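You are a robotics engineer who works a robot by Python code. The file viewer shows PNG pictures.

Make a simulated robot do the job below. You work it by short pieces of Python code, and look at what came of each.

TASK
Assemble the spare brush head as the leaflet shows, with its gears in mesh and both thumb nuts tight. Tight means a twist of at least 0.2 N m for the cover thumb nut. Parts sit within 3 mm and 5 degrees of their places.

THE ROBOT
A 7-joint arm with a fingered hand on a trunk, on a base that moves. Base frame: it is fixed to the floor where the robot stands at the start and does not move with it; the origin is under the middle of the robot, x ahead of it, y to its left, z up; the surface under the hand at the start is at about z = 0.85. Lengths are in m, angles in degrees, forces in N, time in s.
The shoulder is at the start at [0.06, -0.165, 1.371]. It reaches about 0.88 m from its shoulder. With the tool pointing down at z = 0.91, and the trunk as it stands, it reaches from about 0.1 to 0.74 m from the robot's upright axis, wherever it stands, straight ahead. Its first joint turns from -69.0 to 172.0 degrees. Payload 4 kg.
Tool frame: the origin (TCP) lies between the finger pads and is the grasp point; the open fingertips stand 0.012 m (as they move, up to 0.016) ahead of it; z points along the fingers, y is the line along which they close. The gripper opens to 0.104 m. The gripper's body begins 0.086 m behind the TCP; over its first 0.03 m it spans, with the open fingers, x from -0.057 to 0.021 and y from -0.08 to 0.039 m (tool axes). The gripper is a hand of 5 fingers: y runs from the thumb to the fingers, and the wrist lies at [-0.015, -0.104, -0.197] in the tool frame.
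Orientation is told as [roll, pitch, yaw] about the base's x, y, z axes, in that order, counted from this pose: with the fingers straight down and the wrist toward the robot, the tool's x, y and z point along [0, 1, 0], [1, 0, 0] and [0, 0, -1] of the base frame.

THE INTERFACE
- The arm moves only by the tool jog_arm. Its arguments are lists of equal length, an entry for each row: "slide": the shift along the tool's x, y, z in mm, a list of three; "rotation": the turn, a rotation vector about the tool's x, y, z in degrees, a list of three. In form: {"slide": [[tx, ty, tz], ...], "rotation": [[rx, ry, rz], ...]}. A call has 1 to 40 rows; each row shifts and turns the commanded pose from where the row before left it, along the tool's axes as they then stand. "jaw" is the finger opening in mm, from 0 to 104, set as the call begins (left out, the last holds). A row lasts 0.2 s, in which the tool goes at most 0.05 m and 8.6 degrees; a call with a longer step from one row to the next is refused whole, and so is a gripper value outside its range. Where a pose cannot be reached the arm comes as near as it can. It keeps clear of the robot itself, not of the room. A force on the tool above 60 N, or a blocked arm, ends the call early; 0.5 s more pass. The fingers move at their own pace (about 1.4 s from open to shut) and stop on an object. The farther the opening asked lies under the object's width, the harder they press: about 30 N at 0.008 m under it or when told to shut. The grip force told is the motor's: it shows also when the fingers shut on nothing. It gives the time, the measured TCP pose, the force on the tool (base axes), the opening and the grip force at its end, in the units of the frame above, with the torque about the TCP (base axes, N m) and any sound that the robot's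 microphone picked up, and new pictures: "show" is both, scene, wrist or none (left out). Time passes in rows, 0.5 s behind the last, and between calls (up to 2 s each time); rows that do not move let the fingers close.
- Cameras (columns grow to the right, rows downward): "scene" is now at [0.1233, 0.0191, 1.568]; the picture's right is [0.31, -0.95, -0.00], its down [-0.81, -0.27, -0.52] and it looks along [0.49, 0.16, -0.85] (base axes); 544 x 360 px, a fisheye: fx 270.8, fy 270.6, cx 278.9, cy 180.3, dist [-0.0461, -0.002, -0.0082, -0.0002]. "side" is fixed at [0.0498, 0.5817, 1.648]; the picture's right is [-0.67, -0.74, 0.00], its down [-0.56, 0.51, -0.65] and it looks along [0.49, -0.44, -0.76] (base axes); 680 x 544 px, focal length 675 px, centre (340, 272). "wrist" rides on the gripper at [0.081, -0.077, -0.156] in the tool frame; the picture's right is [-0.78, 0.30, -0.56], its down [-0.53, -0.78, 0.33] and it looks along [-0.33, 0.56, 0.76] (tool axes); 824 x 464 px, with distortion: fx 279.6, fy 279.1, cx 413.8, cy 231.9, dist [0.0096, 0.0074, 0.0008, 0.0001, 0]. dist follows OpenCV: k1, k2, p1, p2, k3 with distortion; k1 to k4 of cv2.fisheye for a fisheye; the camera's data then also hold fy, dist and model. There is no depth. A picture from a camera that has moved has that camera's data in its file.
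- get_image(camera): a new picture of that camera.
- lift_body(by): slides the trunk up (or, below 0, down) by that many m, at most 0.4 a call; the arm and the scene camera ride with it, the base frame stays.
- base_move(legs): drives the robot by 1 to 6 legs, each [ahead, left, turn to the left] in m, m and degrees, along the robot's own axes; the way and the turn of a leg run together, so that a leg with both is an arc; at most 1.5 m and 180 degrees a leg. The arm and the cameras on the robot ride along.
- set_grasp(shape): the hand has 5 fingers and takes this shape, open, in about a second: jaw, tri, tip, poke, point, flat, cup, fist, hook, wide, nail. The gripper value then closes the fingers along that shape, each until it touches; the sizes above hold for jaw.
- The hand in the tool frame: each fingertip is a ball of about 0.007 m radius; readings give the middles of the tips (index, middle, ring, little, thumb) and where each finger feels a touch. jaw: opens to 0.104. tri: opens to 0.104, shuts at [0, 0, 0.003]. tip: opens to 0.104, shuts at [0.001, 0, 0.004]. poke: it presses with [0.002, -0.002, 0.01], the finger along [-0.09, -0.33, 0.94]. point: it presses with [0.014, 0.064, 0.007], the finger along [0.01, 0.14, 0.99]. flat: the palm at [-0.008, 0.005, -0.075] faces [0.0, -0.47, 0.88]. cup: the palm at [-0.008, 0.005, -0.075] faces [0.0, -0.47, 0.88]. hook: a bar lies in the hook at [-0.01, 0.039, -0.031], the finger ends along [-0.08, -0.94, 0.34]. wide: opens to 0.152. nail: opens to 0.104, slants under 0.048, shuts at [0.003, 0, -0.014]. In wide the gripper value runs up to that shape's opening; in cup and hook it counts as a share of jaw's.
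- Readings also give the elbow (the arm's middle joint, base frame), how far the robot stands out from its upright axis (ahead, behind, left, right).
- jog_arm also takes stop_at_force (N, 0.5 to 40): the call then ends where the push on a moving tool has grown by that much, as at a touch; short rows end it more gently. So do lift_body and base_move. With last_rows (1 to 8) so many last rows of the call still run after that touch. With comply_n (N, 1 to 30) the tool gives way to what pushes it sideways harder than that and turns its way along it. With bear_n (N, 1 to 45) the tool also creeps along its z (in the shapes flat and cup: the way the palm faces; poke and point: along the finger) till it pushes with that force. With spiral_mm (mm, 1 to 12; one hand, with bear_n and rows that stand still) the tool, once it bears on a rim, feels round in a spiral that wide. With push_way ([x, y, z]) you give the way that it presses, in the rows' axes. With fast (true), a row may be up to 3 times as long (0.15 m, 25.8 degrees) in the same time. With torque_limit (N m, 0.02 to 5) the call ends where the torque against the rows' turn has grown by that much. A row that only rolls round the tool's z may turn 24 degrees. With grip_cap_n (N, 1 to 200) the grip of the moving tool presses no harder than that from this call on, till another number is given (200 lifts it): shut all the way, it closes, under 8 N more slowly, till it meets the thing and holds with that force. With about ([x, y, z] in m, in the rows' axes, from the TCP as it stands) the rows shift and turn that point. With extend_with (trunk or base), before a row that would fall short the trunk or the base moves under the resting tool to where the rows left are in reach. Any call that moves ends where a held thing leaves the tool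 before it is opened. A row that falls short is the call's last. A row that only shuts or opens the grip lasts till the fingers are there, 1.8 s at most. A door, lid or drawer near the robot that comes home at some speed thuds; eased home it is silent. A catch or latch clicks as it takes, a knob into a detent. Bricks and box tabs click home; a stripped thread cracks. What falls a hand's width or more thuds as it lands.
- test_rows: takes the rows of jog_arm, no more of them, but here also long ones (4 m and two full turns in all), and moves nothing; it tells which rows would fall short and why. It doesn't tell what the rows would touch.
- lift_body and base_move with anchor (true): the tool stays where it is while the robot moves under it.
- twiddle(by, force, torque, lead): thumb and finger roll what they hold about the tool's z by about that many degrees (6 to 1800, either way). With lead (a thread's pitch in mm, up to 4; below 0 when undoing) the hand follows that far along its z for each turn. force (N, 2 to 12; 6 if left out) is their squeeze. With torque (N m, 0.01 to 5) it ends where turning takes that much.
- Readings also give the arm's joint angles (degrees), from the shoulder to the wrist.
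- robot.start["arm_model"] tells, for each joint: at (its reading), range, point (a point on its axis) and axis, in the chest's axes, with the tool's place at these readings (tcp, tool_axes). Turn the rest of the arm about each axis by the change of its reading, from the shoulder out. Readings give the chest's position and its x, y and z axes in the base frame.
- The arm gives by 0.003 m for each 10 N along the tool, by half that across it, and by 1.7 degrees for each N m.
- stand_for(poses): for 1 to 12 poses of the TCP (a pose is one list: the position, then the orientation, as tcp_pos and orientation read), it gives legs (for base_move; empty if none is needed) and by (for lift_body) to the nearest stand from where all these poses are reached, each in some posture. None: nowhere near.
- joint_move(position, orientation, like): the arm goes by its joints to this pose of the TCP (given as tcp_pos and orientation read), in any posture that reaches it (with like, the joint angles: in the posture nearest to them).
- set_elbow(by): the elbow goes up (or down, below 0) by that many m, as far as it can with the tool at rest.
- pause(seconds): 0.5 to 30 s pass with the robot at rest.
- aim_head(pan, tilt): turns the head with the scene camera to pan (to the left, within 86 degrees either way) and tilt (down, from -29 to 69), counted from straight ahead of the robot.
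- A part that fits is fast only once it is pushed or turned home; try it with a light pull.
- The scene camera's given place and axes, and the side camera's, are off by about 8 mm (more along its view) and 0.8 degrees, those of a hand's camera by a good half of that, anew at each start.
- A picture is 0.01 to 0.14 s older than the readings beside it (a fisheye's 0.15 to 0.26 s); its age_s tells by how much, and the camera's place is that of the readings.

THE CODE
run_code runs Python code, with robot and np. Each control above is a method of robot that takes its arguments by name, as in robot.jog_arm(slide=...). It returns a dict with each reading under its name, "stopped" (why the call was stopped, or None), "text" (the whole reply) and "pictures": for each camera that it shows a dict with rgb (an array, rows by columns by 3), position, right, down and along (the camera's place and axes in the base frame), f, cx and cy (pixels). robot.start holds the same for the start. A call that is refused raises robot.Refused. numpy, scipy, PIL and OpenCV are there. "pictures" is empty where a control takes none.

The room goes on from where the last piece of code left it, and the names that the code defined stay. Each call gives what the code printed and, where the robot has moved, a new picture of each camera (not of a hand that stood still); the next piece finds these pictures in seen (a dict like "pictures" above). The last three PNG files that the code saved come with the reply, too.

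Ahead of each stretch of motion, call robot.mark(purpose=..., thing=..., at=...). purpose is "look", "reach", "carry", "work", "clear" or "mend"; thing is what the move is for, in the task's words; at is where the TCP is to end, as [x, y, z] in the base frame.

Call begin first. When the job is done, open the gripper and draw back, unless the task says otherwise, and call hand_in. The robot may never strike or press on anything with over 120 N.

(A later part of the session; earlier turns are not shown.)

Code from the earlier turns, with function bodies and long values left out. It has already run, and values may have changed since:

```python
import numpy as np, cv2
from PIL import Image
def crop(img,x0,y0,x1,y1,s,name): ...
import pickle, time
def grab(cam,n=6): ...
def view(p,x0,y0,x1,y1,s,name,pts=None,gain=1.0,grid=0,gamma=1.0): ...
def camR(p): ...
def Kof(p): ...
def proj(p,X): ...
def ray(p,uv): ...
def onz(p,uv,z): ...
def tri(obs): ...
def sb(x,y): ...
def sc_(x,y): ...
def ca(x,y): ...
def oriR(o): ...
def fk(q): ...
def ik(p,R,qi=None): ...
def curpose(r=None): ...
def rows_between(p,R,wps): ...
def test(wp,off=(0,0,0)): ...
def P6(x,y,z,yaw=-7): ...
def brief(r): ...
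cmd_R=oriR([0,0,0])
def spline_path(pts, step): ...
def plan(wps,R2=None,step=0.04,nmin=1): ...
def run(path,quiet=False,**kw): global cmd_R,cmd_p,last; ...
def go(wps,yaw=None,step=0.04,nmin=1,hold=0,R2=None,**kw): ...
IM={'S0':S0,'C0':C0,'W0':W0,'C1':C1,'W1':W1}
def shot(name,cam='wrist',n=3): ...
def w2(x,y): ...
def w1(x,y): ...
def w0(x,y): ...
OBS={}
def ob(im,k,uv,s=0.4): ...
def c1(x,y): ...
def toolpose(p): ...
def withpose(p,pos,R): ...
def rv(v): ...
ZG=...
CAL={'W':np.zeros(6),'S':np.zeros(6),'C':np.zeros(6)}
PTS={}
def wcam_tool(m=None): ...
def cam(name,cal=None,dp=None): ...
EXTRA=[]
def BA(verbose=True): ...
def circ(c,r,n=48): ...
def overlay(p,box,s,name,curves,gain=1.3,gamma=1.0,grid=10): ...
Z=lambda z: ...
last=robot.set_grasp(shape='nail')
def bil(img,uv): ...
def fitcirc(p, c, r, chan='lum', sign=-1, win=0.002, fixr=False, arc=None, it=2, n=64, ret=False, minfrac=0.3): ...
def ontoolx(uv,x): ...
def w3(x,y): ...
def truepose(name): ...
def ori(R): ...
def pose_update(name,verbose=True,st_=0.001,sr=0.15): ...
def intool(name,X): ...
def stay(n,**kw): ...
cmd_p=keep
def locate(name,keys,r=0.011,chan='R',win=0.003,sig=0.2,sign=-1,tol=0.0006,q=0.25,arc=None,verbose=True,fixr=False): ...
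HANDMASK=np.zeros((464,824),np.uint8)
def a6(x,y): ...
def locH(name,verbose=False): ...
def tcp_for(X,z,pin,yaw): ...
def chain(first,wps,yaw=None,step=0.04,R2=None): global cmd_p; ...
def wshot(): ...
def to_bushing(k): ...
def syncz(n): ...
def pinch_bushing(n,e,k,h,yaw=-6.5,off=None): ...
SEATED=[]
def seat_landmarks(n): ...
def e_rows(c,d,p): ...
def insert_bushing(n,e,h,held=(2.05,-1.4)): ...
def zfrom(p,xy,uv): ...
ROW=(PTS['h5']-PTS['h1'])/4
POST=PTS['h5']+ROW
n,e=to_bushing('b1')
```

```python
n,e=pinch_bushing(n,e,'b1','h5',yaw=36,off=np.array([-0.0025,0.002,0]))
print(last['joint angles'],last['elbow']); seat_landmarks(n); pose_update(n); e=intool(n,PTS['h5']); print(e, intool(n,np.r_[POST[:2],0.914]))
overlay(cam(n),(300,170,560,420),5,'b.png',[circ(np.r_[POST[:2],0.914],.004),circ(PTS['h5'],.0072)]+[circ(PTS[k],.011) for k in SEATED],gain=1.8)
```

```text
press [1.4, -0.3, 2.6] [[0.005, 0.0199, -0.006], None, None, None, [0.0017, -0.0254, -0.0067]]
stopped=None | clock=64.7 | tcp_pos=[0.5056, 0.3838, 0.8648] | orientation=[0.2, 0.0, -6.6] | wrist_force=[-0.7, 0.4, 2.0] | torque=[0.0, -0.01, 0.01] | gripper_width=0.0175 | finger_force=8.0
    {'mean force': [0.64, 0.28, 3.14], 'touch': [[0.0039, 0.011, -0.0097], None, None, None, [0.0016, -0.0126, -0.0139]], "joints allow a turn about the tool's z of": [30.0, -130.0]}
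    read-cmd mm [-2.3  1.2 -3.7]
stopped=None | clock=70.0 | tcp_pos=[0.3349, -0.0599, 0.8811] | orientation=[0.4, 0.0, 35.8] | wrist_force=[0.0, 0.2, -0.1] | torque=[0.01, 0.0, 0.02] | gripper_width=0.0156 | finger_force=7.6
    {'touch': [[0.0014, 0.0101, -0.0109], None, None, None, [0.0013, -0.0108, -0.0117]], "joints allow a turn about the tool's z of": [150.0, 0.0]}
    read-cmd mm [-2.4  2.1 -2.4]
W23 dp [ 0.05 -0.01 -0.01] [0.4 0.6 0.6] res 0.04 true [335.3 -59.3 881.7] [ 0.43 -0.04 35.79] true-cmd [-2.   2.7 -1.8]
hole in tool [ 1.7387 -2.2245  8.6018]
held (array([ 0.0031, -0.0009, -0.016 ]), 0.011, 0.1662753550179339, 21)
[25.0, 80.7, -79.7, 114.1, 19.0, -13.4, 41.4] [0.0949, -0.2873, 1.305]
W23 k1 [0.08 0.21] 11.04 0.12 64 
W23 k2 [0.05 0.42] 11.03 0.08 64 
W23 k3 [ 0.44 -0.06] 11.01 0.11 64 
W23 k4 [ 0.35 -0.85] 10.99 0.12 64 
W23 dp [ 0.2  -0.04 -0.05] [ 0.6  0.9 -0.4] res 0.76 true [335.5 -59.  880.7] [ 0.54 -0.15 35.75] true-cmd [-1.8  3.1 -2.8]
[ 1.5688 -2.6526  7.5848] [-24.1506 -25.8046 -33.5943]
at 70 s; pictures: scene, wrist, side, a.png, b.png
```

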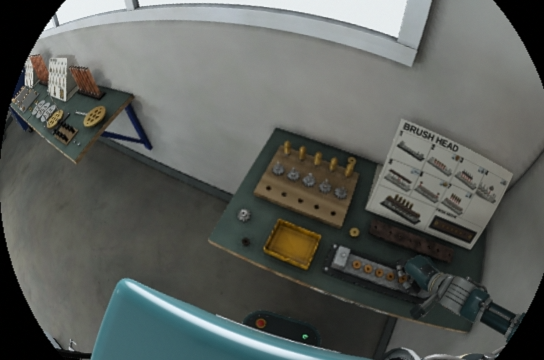

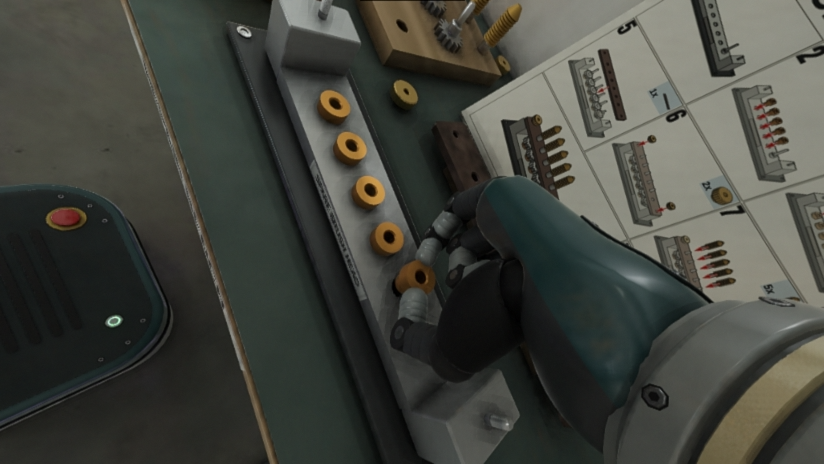

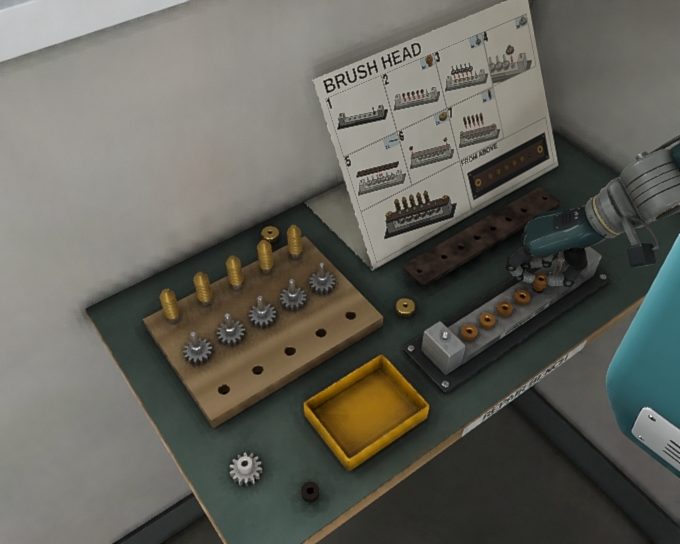

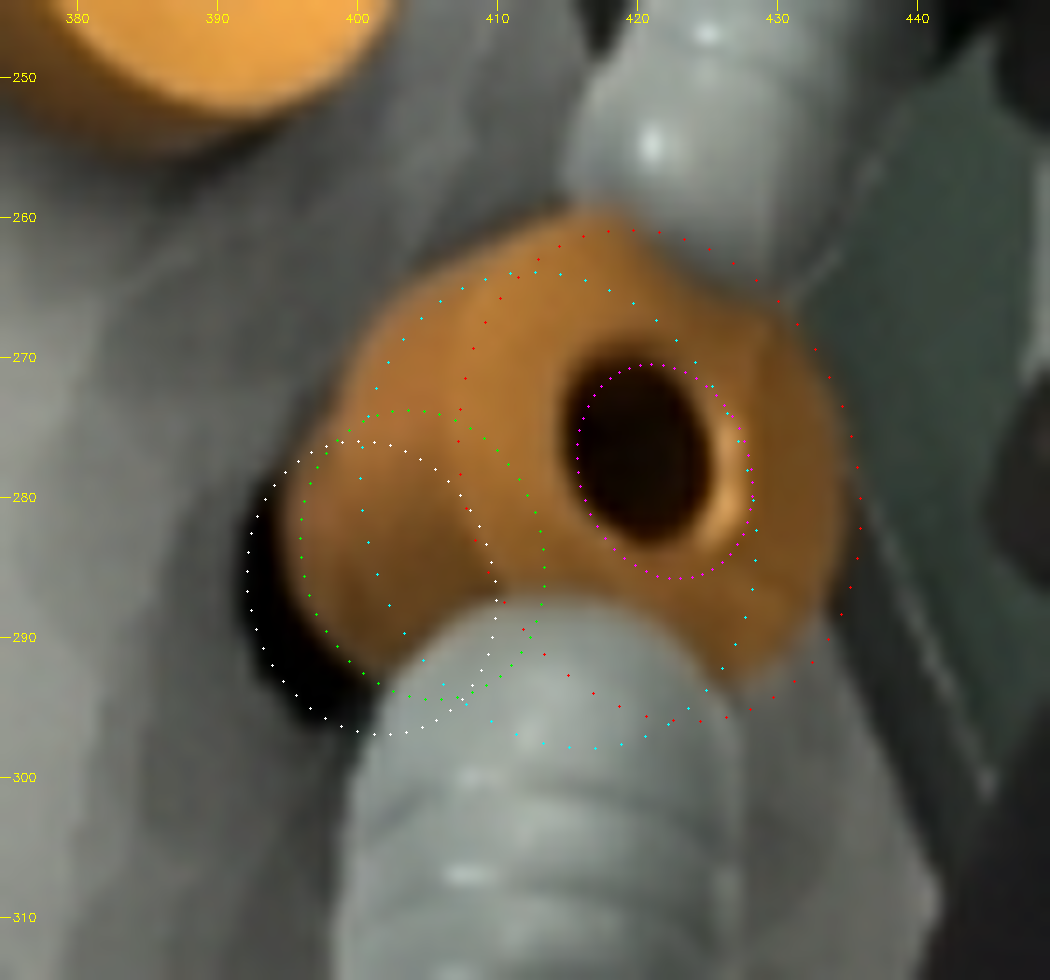

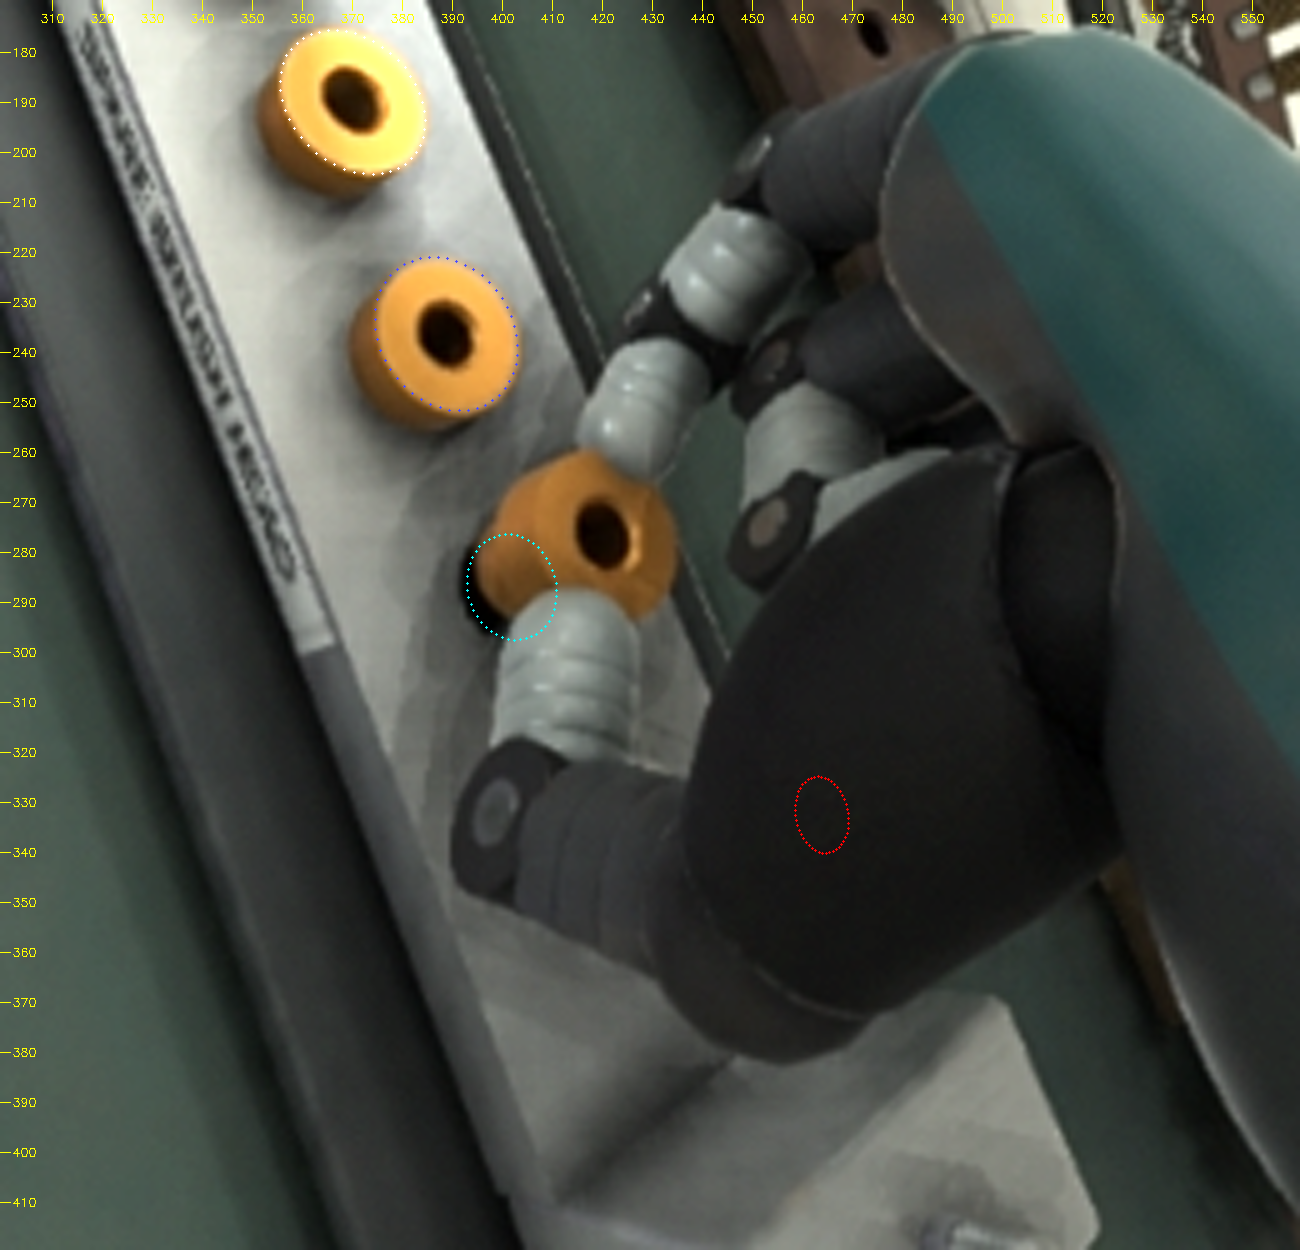

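```python
for k in SEATED: OBS[(n,k)]=(OBS[(n,k)][0],0.7)
pose_update(n)
n,e=insert_bushing(n,np.array([2.0,-2.45,8.4]),'h5',held=(3.05,-0.9))
print(last.get('touch'),last['joint angles'],last['orientation'])
ct=withpose(IM[n],*wcam_tool())
overlay(ct,(375,245,450,315),14,'a.png',[circ(e/1000+Z(-.008),.011),circ(e/1000,.011)],gain=1.8)
```

```text
W23 dp [ 0.08 -0.04 -0.05] [0.4 0.8 0.3] res 0.81 true [335.3 -59.1 881.4] [ 0.44 -0.08 35.75] true-cmd [-2.   2.9 -2.1]
None [0.3342, -0.0618, 0.8662] [1.5, 1.0, 0.0] 0.0157
W24 k1 [0.19 0.1 ] 11.13 0.12 63 
W24 k2 [0.07 0.17] 11.05 0.1 64 
W24 k3 [ 0.41 -0.49] 10.98 0.1 60 
W24 k4 [ 0.36 -1.38] 11.05 0.11 64 
W24 dp [ 0.09 -0.14 -0.06] [ 1.1  1.3 -1.8] res 0.5 true [335.3 -60.5 864.4] [ 0.39 -0.17 35.74] true-cmd [-1.4  3.3 -0.1]
hole in tool [ 2.8331 -1.4653 -8.7205]
[[0.0009, 0.0099, -0.0111], None, None, None, [0.0025, -0.0113, -0.0139]] [22.4, 78.9, -78.3, 111.4, 16.0, -12.2, 43.3] [0.4, 0.0, 35.8]
at 71 s; pictures: scene, wrist, side, a.png
```

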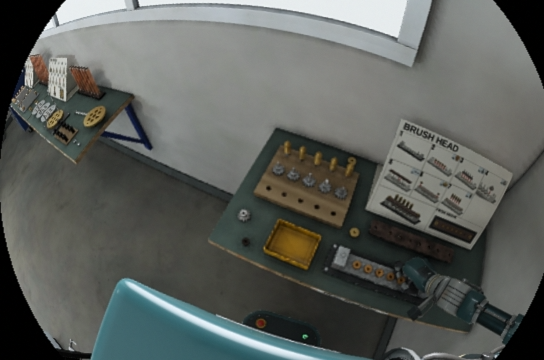

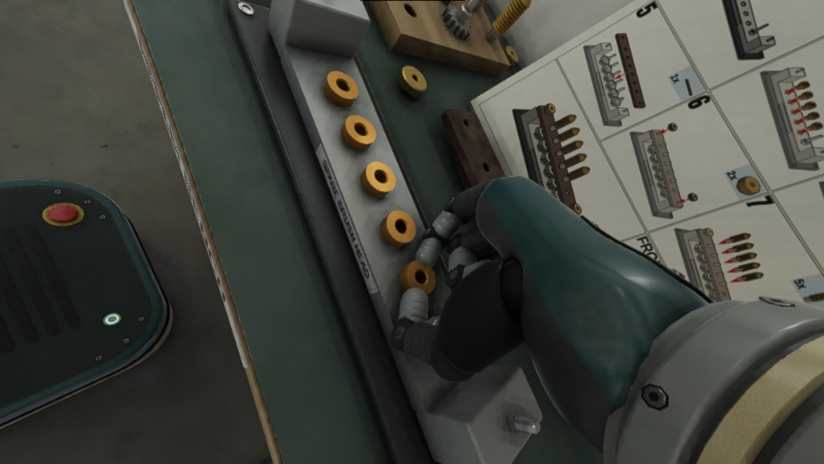

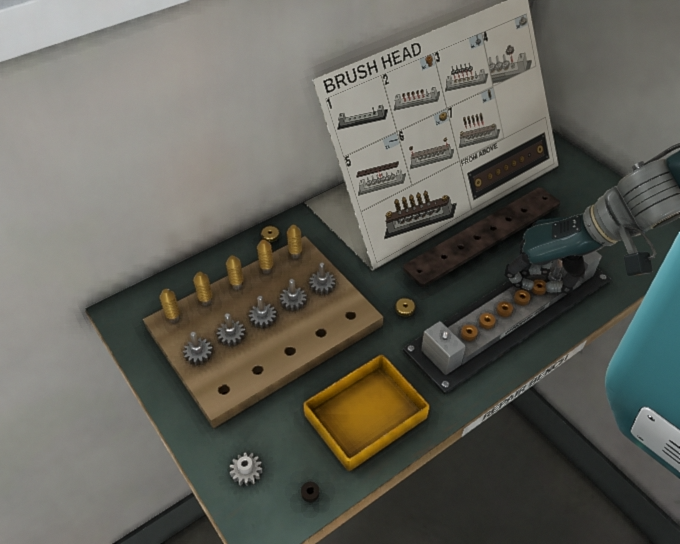

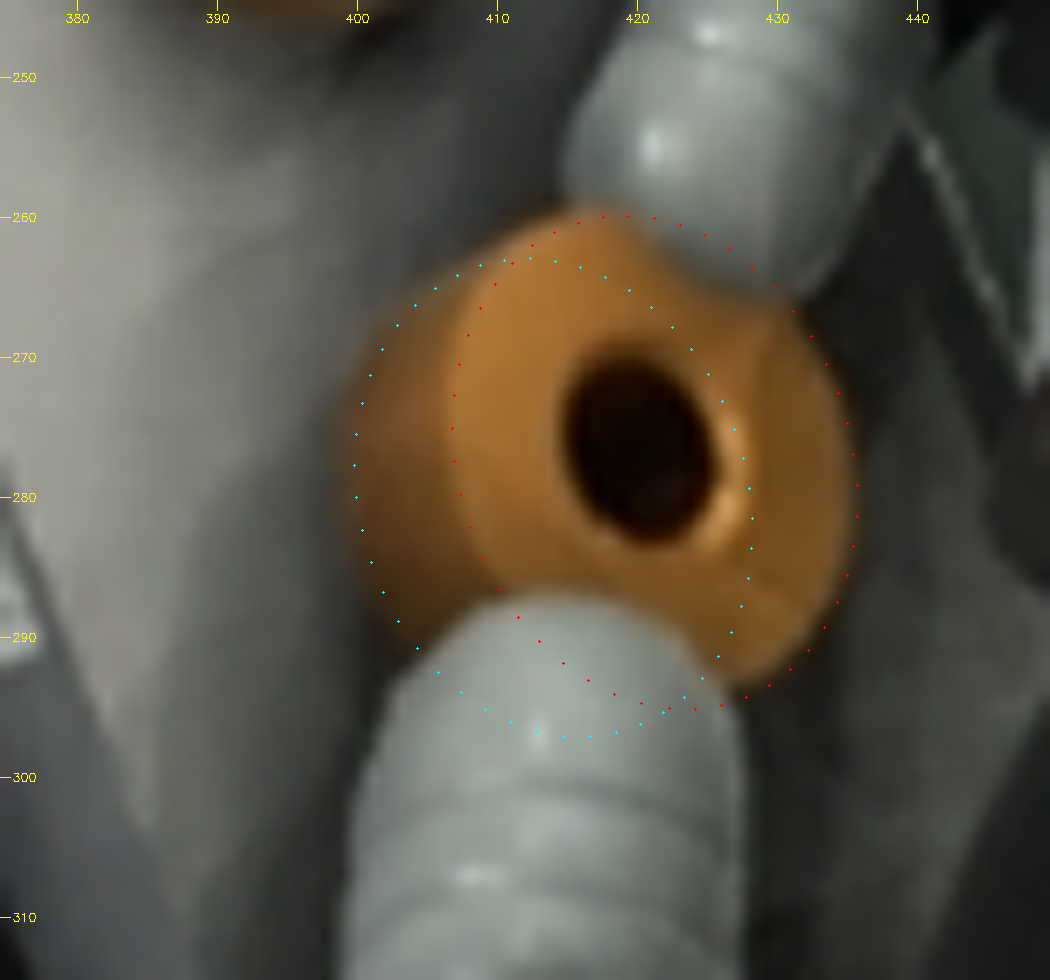

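```python
SEATED.append('k5')
robot.mark(purpose='clear',thing='bushing',at=[0.35,-0.04,0.96])
run([(cmd_p.copy(),cmd_R),(cmd_p+[0,0,0.001],cmd_R)],jaw=32)
first=[(cmd_p+[0,0,0.010],cmd_R),(cmd_p+[0,0,0.028],cmd_R)]
run(chain(first,[cmd_p+[0,0,0.06],[0.35,-0.055,0.965]],yaw=15))
robot.mark(purpose='reach',thing='gear spindle',at=[0.5525,0.1728,0.9135])
last=robot.set_grasp(shape='tip'); print(last['fingertips'],last['gripper_width'])
n=wshot(); shot('S25','side',4)
seat_landmarks(n); locH(n,True)
overlay(cam(n),(220,150,520,420),5,'a.png',[circ(np.r_[POST[:2],0.914],.004)]+[circ(PTS[k],.011) for k in SEATED],gain=1.5)
```

```text
stopped=None | clock=73.1 | tcp_pos=[0.3345, -0.0607, 0.8664] | orientation=[0.4, 0.0, 35.8] | wrist_force=[-0.6, -0.3, -0.2] | torque=[-0.01, -0.02, 0.02] | gripper_width=0.0317 | finger_force=0.1
    {"joints allow a turn about the tool's z of": [160.0, 0.0]}
    read-cmd mm [-2.2  3.1  0.9]
stopped=None | clock=74.9 | tcp_pos=[0.3481, -0.0532, 0.9657] | orientation=[0.1, 0.2, 14.9] | wrist_force=[-0.4, 0.0, 0.0] | torque=[0.04, 0.0, 0.04] | gripper_width=0.0317 | finger_force=0.1
    {"joints allow a turn about the tool's z of": [120.0, -10.0]}
    read-cmd mm [-1.9  1.8  0.7]
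[[0.0002, 0.0576, 0.0026], [-0.0089, -0.0042, -0.0478], [-0.0254, -0.0071, -0.0558], [-0.0354, -0.0081, -0.0618], [-0.0002, -0.0596, 0.0015]] 0.0983
W25 k1 [ 0.03 -0.15] 11.02 0.08 64 
W25 k2 [-0.01  0.01] 11.07 0.09 64 
W25 k3 [ 0.52 -0.39] 11.07 0.13 64 
W25 k4 [ 0.47 -1.02] 11.01 0.13 64 
W25 k5 [-0.36 -0.95] 11.05 0.12 64 
W25 scr0 [-1.03 -0.25] 4.82 0.23 42 
W25 scr1 [ 0.1 -0.3] 4.43 0.09 64 
W25 scr2 [-0.46 -0.64] 4.5 0.12 64 
W25 nutA [-0.04 -0.37] 13.79 0.22 64 
W25 dp [ 0.09 -0.07  0.04] [ 0.1  0.3 -0.6] res 1.13 true [348.8 -52.8 965.7] [ 0.17  0.11 15.04] true-cmd [-1.2  2.2  0.7]
at 76 s; pictures: scene, wrist, side, a.png
```

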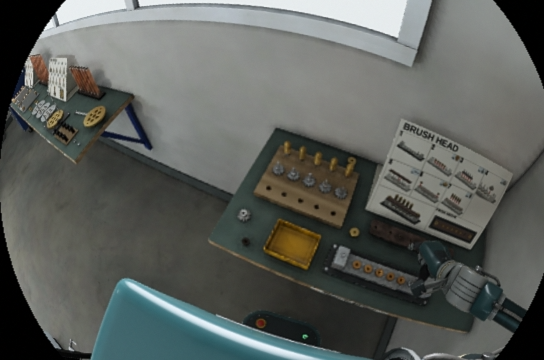

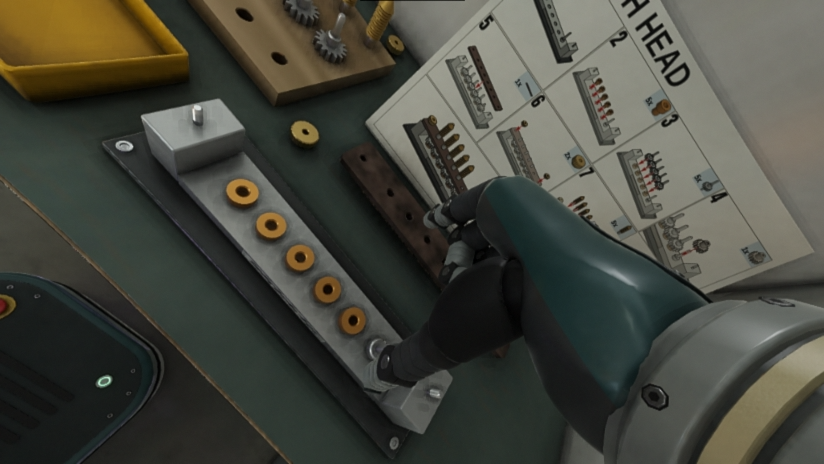

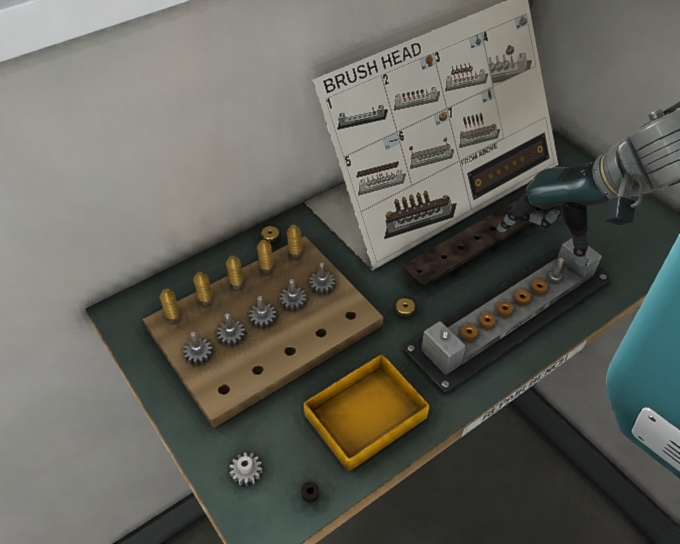

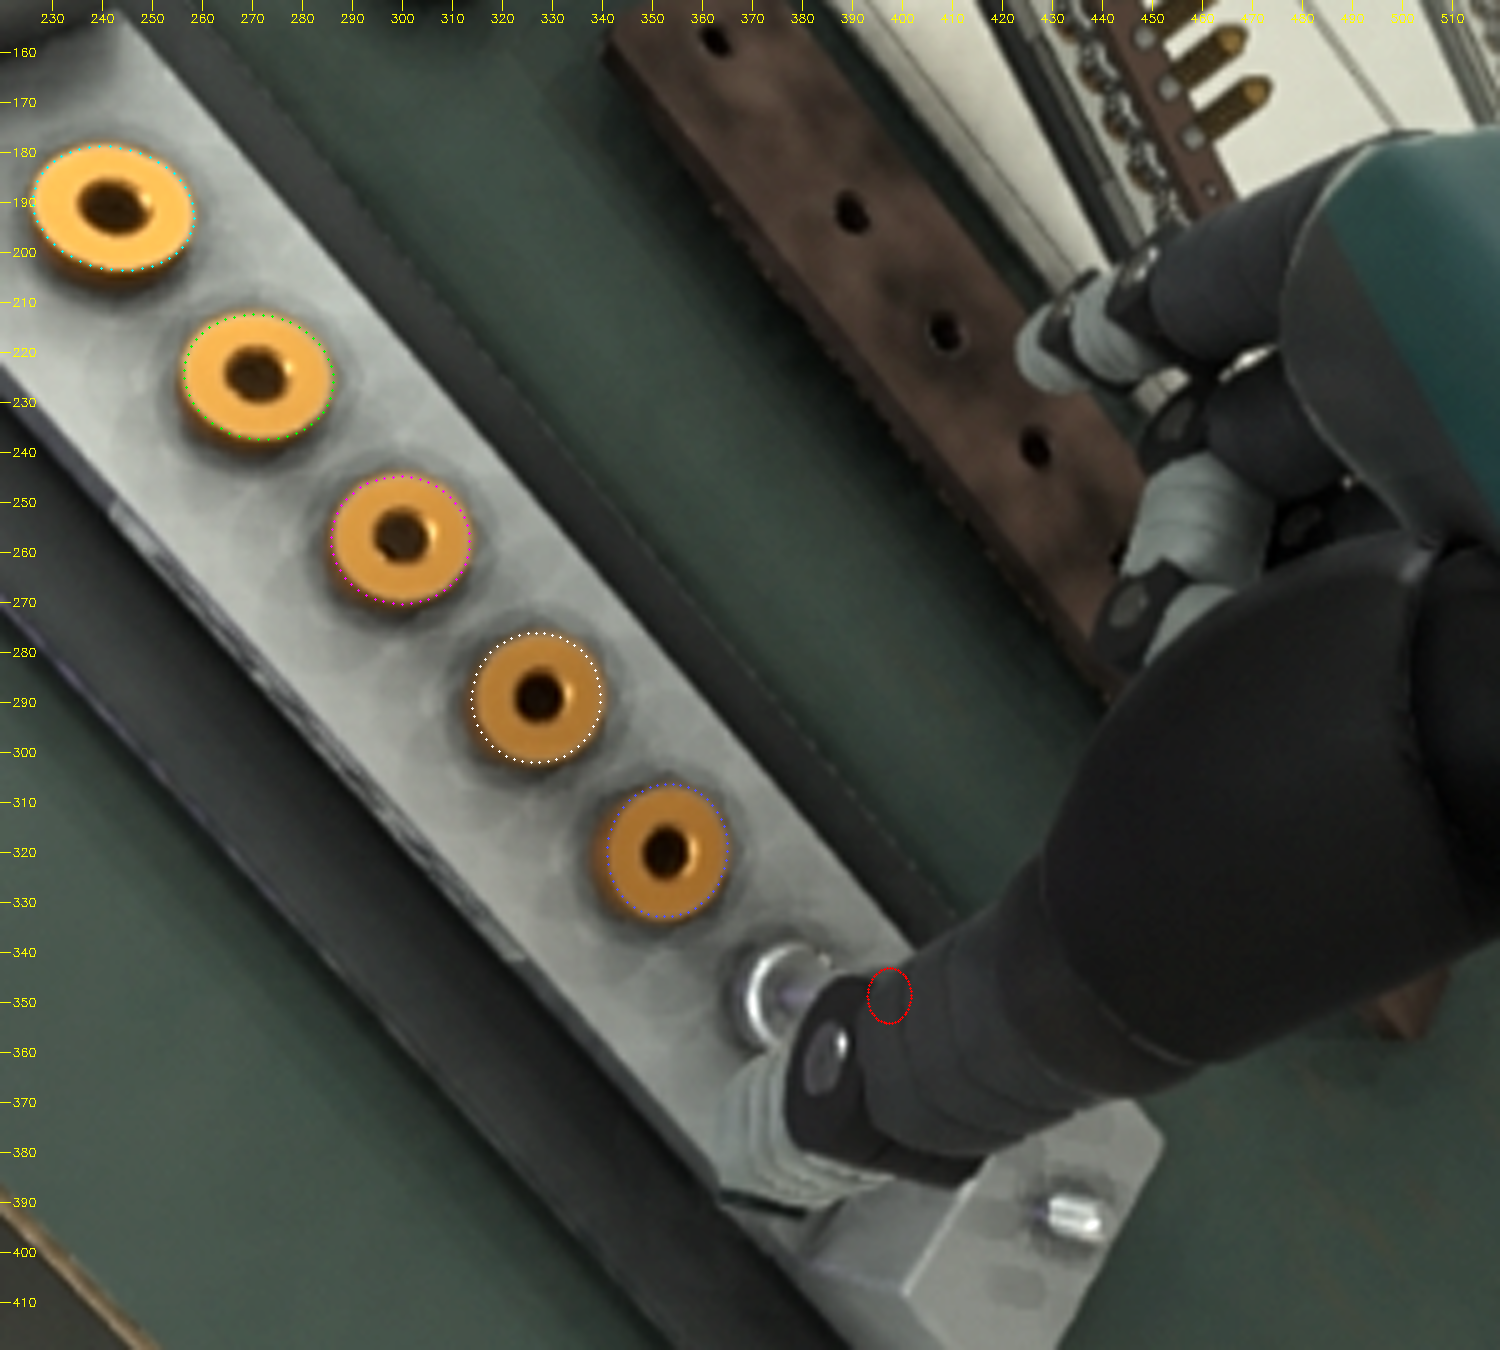

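```python
def e_rows(c,d,p):
    out=[]
    for i in (2,3,4): out+=list((p['h%d'%i]-(p['h1']+(p['h5']-p['h1'])*(i-1)/4))[:2]/0.00005)
    for i in range(1,6):
        if 'k%d'%i in p: out+=list((p['k%d'%i]-p['h%d'%i]-Z(.008))/np.array([0.0004,0.0004,0.0003]))
    return np.array(out)
EXTRA[3]=e_rows
for k in SEATED[:4]: OBS[('W23',k)]=(OBS[('W23',k)][0],0.25)
OBS.pop(('W25','scr0'),None)
locate('S25',SEATED,win=.002,sig=.3,q=0.4)
def a25(x,y): return (220+x/5-.5,150+y/5-.5)
for k,v in {'c0':(716,41),'c1':(853,212),'c2':(947,331),'c3':(1037,449)}.items(): ob('W25',k,a25(*v),.5)
ob('W25','studR',a25(1093,1221),.7)
t0=time.time(); s=BA(False); print(time.time()-t0,np.degrees(CAL['W'][:3]),CAL['W'][3:]*1000)
for k in sorted(PTS): print(k,np.round(PTS[k]*1000,1),end='; ')
def rect(p,c,half=0.026,res=0.0001,gain=1.3):
    # top view: image x = -base y, image y = -base x
    n=int(2*half/res); g=(np.arange(n)-(n-1)/2)*res
    U,V=np.meshgrid(g,g); X=np.stack([c[0]-V,c[1]-U,np.full_like(U,c[2])],-1)
    uv=proj(p,X.reshape(-1,3)).reshape(n,n,2).astype(np.float32)
    return np.clip(cv2.remap(p['f32'],uv[...,0],uv[...,1],cv2.INTER_CUBIC)*gain,0,255).astype(np.uint8)
ims=[rect(cam(a),PTS[b]-Z(.037)) for a,b in(('W1','g4'),('W3','g2'),('W4','g2'))]+[rect(cam('W17'),PTS['pin']-Z(.012))]
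Image.fromarray(np.vstack([np.hstack(ims[:2]),np.hstack(ims[2:])])).save('a.png')
```

```text
S25 k1 [ 0.22 -0.48] 11.22 0.15 60 
S25 k2 [ 0.02 -0.27] 10.91 0.2 63 
S25 k3 [ 0.91 -0.52] 11.13 0.22 53 
S25 k4 [ 0.51 -1.04] 10.99 0.25 64 
S25 k5 [ 0.06 -1.11] 11.19 0.25 64 
31.757946252822876 [ 0.2733 -0.1121  0.4868] [-1.576   2.5704  0.4898]
b1 [504.8 385.7 880.5]; b2 [499.5 334.  880.6]; b3 [494.2 282.4 880.6]; b4 [488.9 230.7 880.6]; b5 [483.5 179.  880.6]; boardBR [648.6 125.8 870.9]; br1 [645.  370.5 939.2]; br5 [622.5 165.3 939.2]; c0 [474.9  46.  873.8]; c1 [469.9  -3.3 873.8]; c2 [466.5 -38.2 873.8]; c3 [462.9 -73.  873.8]; c4 [ 459.2 -107.7  873.8]; c5 [ 455.9 -142.3  873.8]; c6 [ 452.  -177.3  873.8]; c7 [ 447.1 -226.7  873.8]; g1 [574.5 378.7 918.3]; g2 [569.  327.1 918.3]; g3 [563.6 275.8 918.3]; g4 [558.2 224.1 918.3]; g5 [553.  172.4 918.2]; h1 [347.3  79.5 872.7]; h2 [343.8  44.7 872.8]; h3 [340.2   9.8 872.8]; h4 [336.7 -25.  872.7]; h5 [333.2 -59.9 872.7]; k1 [347.6  79.1 880.9]; k2 [343.8  44.8 880.9]; k3 [340.9   9.8 880.9]; k4 [337.2 -25.7 880.9]; k5 [332.9 -60.3 880.9]; leafBL [536.2  84.  853.1]; leafBR [ 493.7 -336.   851.9]; leafTL [ 685.5   67.  1114.3]; nutA [446.9 103.6 864.1]; nutB [698.6 158.7 864.1]; pin [403.7 427.3 871.3]; scr0 [390.9 148.4 859.7]; scr1 [319.4 155.6 859.7]; scr2 [ 286.7 -164.1  859.7]; studL [353.6 127.7 917.9]; studR [ 324.5 -143.3  917.9];
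at 76 s; pictures: a.png
```

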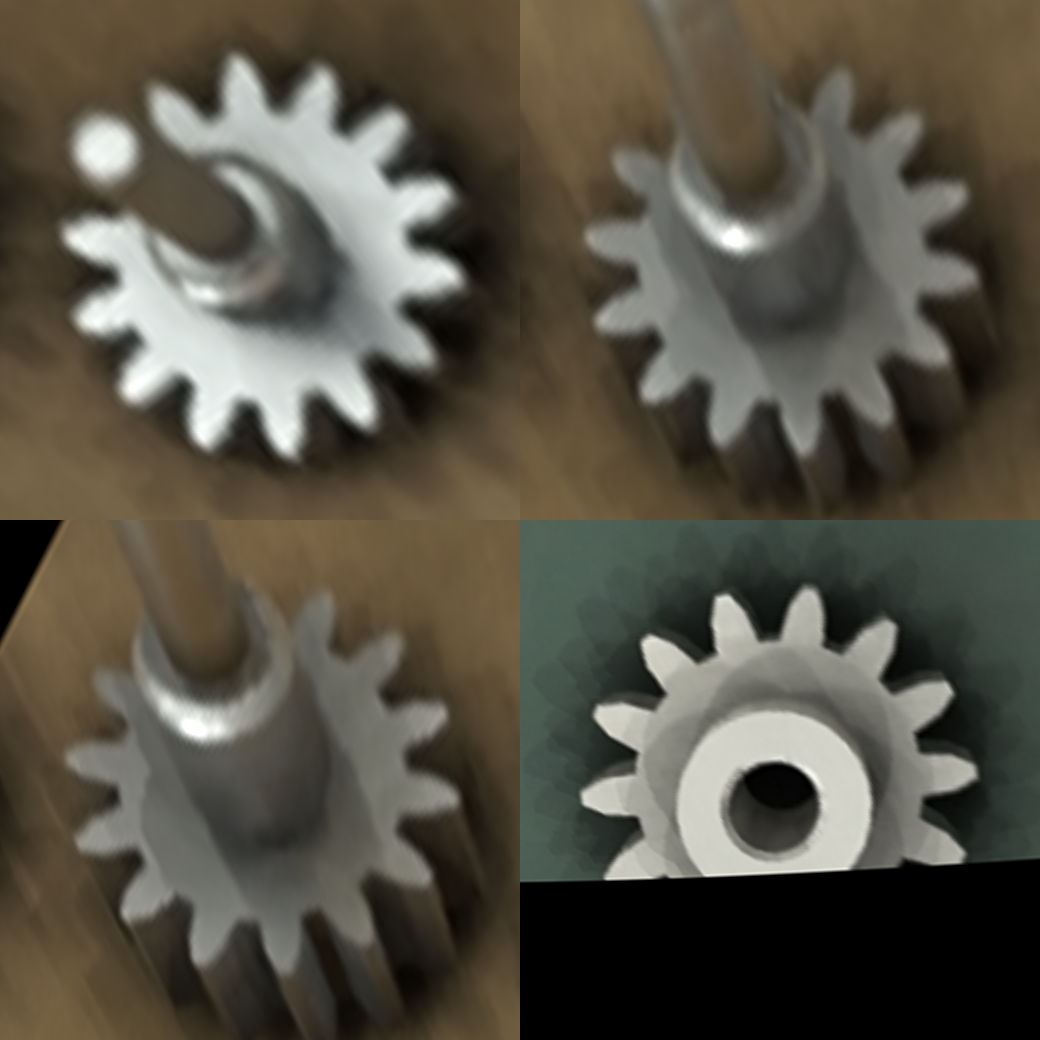

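```python
from scipy.optimize import minimize
NT=14; PA=360/NT
_r=np.array([14.8,15.6,16.4,17.2,18.0,18.7,19.4]); _h=np.interp(_r,[14.2,16,17.5,19,20],[2.0,1.95,1.6,1.0,0.55]); _dh=np.gradient(_h,_r)
tp=[];tn=[]
for sg in(1,-1):
    for r_,h_,d_ in zip(_r,_h,_dh): tp.append((np.sqrt(r_**2-h_**2),sg*h_)); nn=np.array([-d_,sg*1.]); tn.append(nn/np.linalg.norm(nn))
tp+=[(19.95,0.0),(19.95,0.0)]; tn+=[(1,0),(1,0)]
a_=np.radians(PA/2); tp+=[(14.3*np.cos(a_),14.3*np.sin(a_))]*2; tn+=[(np.cos(a_),np.sin(a_))]*2
tp=np.array(tp)/1000; tn=np.array(tn,float)
def gear_outline(c,ph,normals=False):
    A=np.radians(ph+PA*np.arange(NT)); Rm=np.array([[np.cos(A),-np.sin(A)],[np.sin(A),np.cos(A)]]).transpose(2,0,1)
    Pp=np.einsum('kij,nj->kni',Rm,tp).reshape(-1,2); Nn=np.einsum('kij,nj->kni',Rm,tn).reshape(-1,2)
    X=np.c_[Pp+c[:2],np.full(len(Pp),c[2])]
    return (X,np.c_[Nn,np.zeros(len(Nn))]) if normals else X
def fitgear(p,c,chan=2,rng_=0.002,mask=None,ph0=None,keep=None):
    g=p['f32'][...,chan].copy() if chan<3 else p['f32'].mean(2)
    g=np.log(g+12).astype(np.float32); c=np.array(c,float); H,Wd=g.shape
    def score(x):
        cc=np.r_[c[:2]+x[:2]/1000,c[2]]; X,N=gear_outline(cc,x[2],True)
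        a=proj(p,X-N*0.0006); b=proj(p,X+N*0.0006)
        d=bil(g,a)-bil(g,b); w=((a[:,0]>2)&(a[:,0]<Wd-3)&(a[:,1]>2)&(a[:,1]<H-3)).astype(float)
        if mask is not None: w*=1-mask[np.clip(a[:,1].astype(int),0,H-1),np.clip(a[:,0].astype(int),0,Wd-1)]
        if keep is not None: w*=keep(X)
        return -np.sum(np.tanh(d/0.5)*w)/len(d)
    gs=np.arange(-rng_,rng_+1e-9,0.001)*1000
    phs=np.arange(0,PA,2.0) if ph0 is None else ph0+np.arange(-4,4.1,2)
    cand=sorted((score(np.array([x,y,ph])),x,y,ph) for x in gs for y in gs for ph in phs)[:3]
    best=min((minimize(score,np.array(q[1:]),method='Nelder-Mead',options=dict(xatol=0.01,fatol=1e-5,initial_simplex=np.array(q[1:])+np.array([[0,0,0],[.4,0,0],[0,.4,0],[0,0,1.]]))) for q in cand),key=lambda s:s.fun)
    return np.r_[c[:2]+best.x[:2]/1000,c[2]],best.x[2]%PA,-best.fun
for gi in range(1,6):
    c0=PTS['g%d'%gi]-Z(.037)
    for im in('W1','W2','W3','W4','W9','W13','W17','S0'):
        p=cam(im); uv=proj(p,c0)[0]
        if not(40<uv[0]<(415 if im[0]=='W' else 600) and 30<uv[1]<440): continue
        c,ph,sc=fitgear(p,c0,rng_=0.001)
        print(gi,im,np.round((c-c0)*1000,2)[:2],round(ph,1),round(sc,2))
        if sc>0.25: ob(im,'G%d'%gi,proj(p,c)[0],0.3)
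    PTS['G%d'%gi]=tri([(cam(i),OBS[(i,k)][0]) for (i,k) in OBS if k=='G%d'%gi])[0]; print('  ->',np.round(PTS['G%d'%gi]*1000,2))
```

```text
1 W2 [ 0.03 -0.19] 6.9 0.75
1 W3 [-0.03 -0.05] 6.9 0.77
1 W9 [ 0.17 -0.07] 6.9 0.69
1 W13 [ 0.11 -0.13] 6.9 0.71
1 W17 [ 0.15 -0.18] 6.9 0.66
1 S0 [-0.02 -0.08] 7.0 0.6
  -> [574.45 378.56 881.35]
2 W2 [ 0.13 -0.28] 7.0 0.75
2 W3 [ 0.16 -0.13] 7.0 0.77
2 W4 [ 0.13 -0.2 ] 7.1 0.7
2 W9 [ 0.26 -0.24] 7.0 0.73
2 W13 [ 0.17 -0.26] 7.0 0.67
2 S0 [ 0.09 -0.17] 6.8 0.58
  -> [569.12 326.92 881.32]
3 W1 [ 0.28 -0.28] 7.0 0.86
3 W2 [ 0.25 -0.56] 6.9 0.76
3 W3 [ 0.35 -0.5 ] 7.0 0.78
3 W4 [ 0.28 -0.53] 7.0 0.76
3 W9 [ 0.39 -0.54] 7.1 0.71
3 S0 [ 0.33 -0.59] 7.2 0.59
  -> [563.74 275.29 881.47]
4 W1 [ 0.3 -0.3] 7.0 0.86
4 W2 [ 0.29 -0.57] 7.1 0.69
4 W3 [ 0.39 -0.46] 7.0 0.72
4 W4 [ 0.28 -0.59] 7.0 0.69
4 S0 [ 0.33 -0.51] 7.0 0.53
  -> [558.44 223.66 881.45]
5 W1 [ 0.26 -0.32] 7.0 0.87
5 W2 [ 0.16 -0.59] 7.0 0.64
5 W3 [ 0.26 -0.5 ] 6.9 0.65
5 S0 [ 0.3  -0.41] 7.2 0.5
  -> [553.2  171.97 881.41]
at 76 s; pictures: none, as the robot has not moved
```

```python
ZG.append(['G%d'%i for i in range(1,6)])
GEARS_ON_BOARD=['G1','G2','G3','G4','G5']; BUSH_ON_BOARD=[]
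PINT=np.array([0.001,0.0,0.0]); YP=-3.5
def locG(name,keys,verbose=True,mask=HANDMASK,minsc=0.3):
    p=cam(name); out={}
    for k in keys:
        Xc=camR(p)@(PTS[k]-p['position'])
        if Xc[2]<0.03 or np.hypot(Xc[0],Xc[1])/Xc[2]>1.8: continue
        uv=proj(p,PTS[k])[0]
        if not(30<uv[0]<430 and 20<uv[1]<445): continue
        c,ph,sc=fitgear(p,PTS[k],rng_=0.002,mask=mask)
        if verbose: print(name,k,np.round((c-PTS[k])*1000,2)[:2],'phase',round(ph,1),'score',round(sc,2))
        if sc>minsc: ob(name,k,proj(p,c)[0],0.25); out[k]=(c,ph,sc)
    return out
OFF_G=np.array([-0.0008,0.0019,0.0])
T=tcp_for(PTS['G5'],0.911,PINT,YP)-OFF_G
robot.mark(purpose='reach',thing='gear spindle',at=T.tolist())
go([[0.46,0.15,0.965],np.r_[T[:2],0.96],T],yaw=YP,jaw=26)
n=wshot(); locG(n,GEARS_ON_BOARD); pose_update(n); e=intool(n,PTS['G5']); print(e,last['fingertips'],last['joint angles'])
ct=withpose(IM[n],*wcam_tool())
view(IM[n],330,170,520,370,6,'a.png',gain=1.6,grid=10,pts=proj(ct,last['fingertips']))
```

```text
stopped=None | clock=78.6 | tcp_pos=[0.5508, 0.1712, 0.9113] | orientation=[0.2, 0.0, -3.3] | wrist_force=[-0.1, -0.1, -0.4] | torque=[0.0, -0.03, 0.01] | gripper_width=0.0223 | finger_force=0.0
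    {"joints allow a turn about the tool's z of": [140.0, -170.0]}
    read-cmd mm [-3.1  2.1  0.3]
W26 G1 [-0.61  0.22] phase 6.9 score 0.75
W26 G2 [-0.7   0.26] phase 7.0 score 0.89
W26 G3 [-0.78  0.2 ] phase 7.0 score 0.85
W26 G4 [-0.9   0.18] phase 6.9 score 0.85
W26 G5 [-0.98  0.39] phase 6.7 score 0.45
W26 dp [-0.05 -0.    0.07] [ 0.9 -0.2  0.2] res 0.1 true [551.7 171.  911.5] [ 0.15 -0.01 -3.23] true-cmd [-2.3  1.9  0.5]
[ 0.9858  1.4623 30.0653] [[0.0013, 0.0208, 0.0051], [-0.0083, -0.0049, -0.0469], [-0.0252, -0.0068, -0.0545], [-0.0354, -0.0081, -0.0618], [-0.0001, -0.021, 0.0031]] [42.5, 29.0, -71.7, 94.2, 14.2, -70.4, 71.0]
at 79 s; pictures: scene, wrist, side, a.png
```

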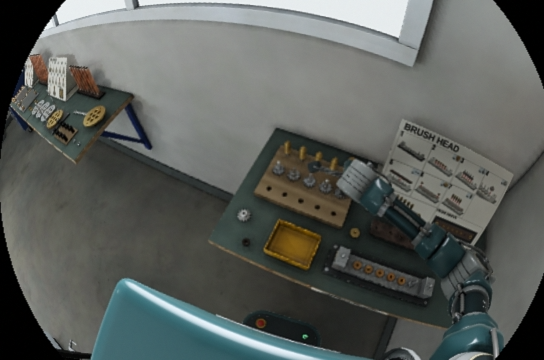

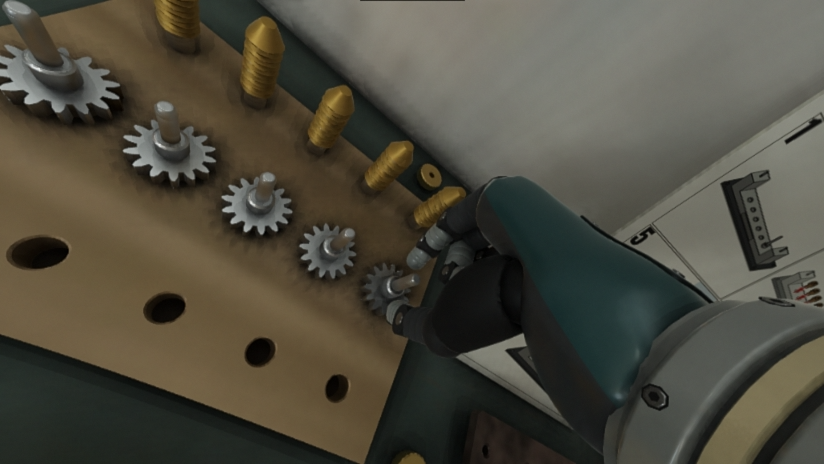

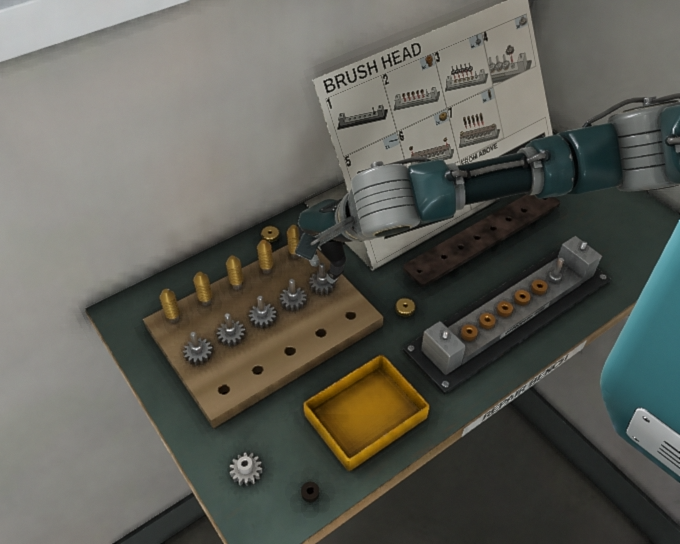

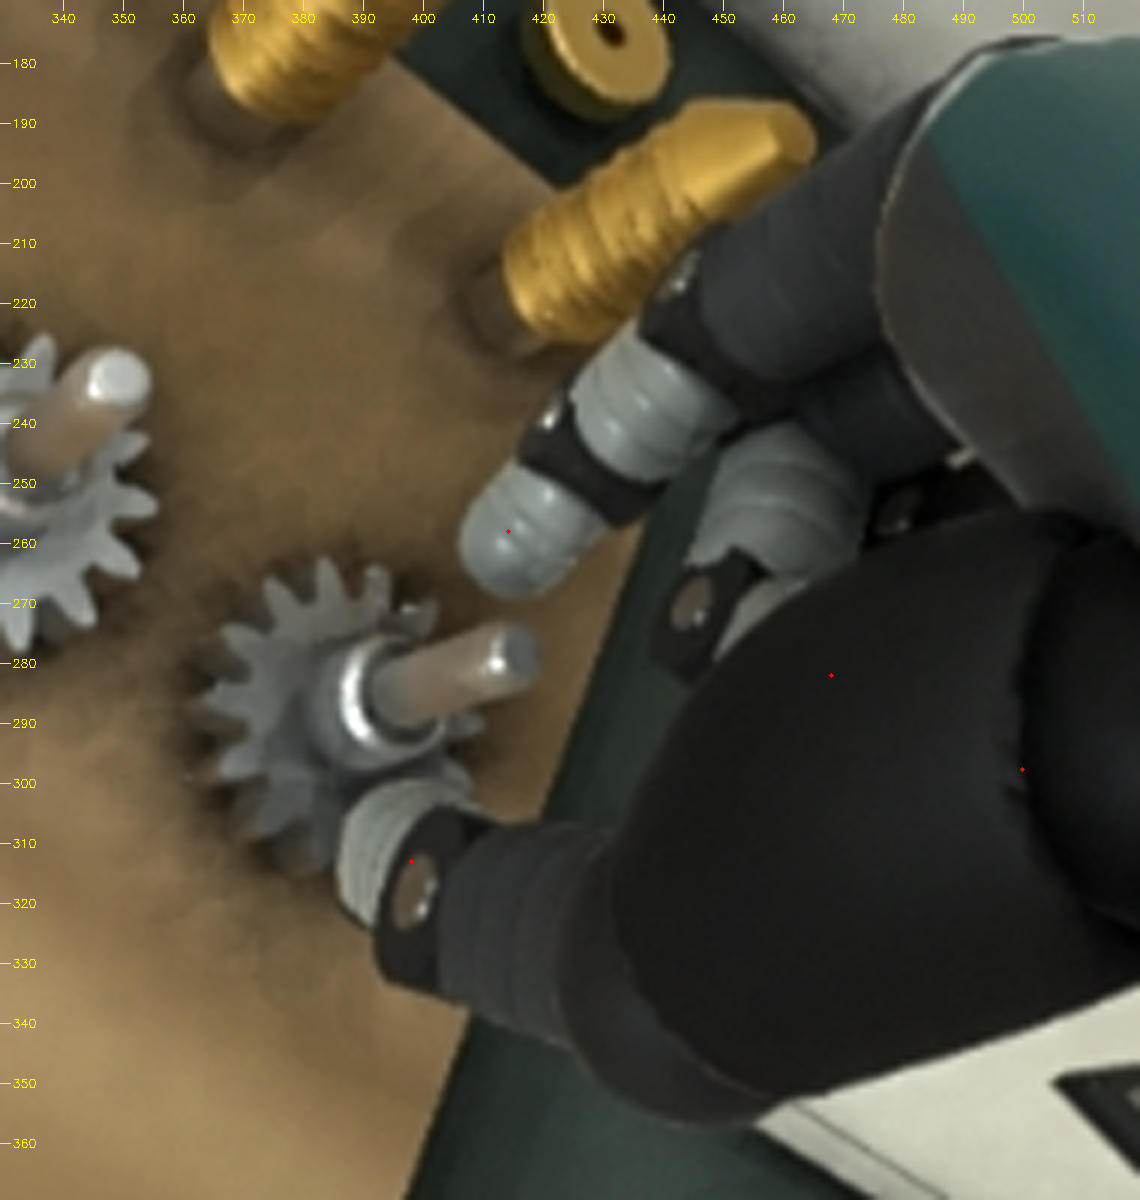

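```python
def pinch_gear(n,e,k):
    syncz(n); t,R=truepose(n)
    d=R@np.array([e[0]-0.7,e[1]-0.0,0])/1000; d[2]=0.911-t[2]
    p=cmd_p+d
    r=run([(p,cmd_R)]*3,jaw=0,grip_cap_n=12); print(r['fingertips'])
    n2=wshot(); GEARS_ON_BOARD.remove(k)
    locG(n2,GEARS_ON_BOARD,verbose=False)
    if GEARS_ON_BOARD: pose_update(n2)
    c,ph,sc=fitgear(cam(n2),PTS[k],mask=TIPMASK); print('held gear',np.round((c-PTS[k])*1000,2),round(ph,1),round(sc,2),'in tool',intool(n2,c))
    overlay(cam(n2),(340,230,460,340),9,'a.png',[gear_outline(c,ph),circ(c+Z(.037),.004)],gain=1.8)
    return n2,c,ph
TIPMASK=np.zeros((464,824),np.uint8)
cv2.fillPoly(TIPMASK,[np.array([(398,262),(440,200),(500,170),(620,215),(824,290),(824,464),(590,464),(520,350),(470,370),(430,350),(392,330),(387,300),(395,285),(398,275)])],1)
n,c,ph=pinch_gear(n,e,'G5')
```

```text
stopped=None | clock=79.6 | tcp_pos=[0.5534, 0.1708, 0.9124] | orientation=[0.2, -0.1, -3.3] | wrist_force=[0.7, 0.2, -0.4] | torque=[0.02, -0.03, 0.01] | gripper_width=0.0009 | finger_force=11.8
    {'mean force': [-0.11, 0.0, 0.06], 'touch': [[0.0019, 0.0031, 0.0055], None, None, None, [0.0002, -0.0048, 0.0026]], "joints allow a turn about the tool's z of": [140.0, -160.0]}
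    read-cmd mm [-2.   1.5  1.4]
[[0.0019, 0.0079, 0.0056], [-0.0083, -0.0049, -0.0469], [-0.0252, -0.0068, -0.0545], [-0.0354, -0.0081, -0.0618], [0.0001, -0.0114, 0.0031]]
W27 dp [-0.02  0.    0.09] [-0.1  0.6 -0.7] res 0.12 true [553.3 171.4 911.7] [ 0.18 -0.1  -3.21] true-cmd [-2.2  2.2  0.7]
held gear [-0.35  0.1   0.  ] 8.1 0.43 in tool [ 0.5287 -0.4927 30.2711]
at 80 s; pictures: scene, wrist, side, a.png
```

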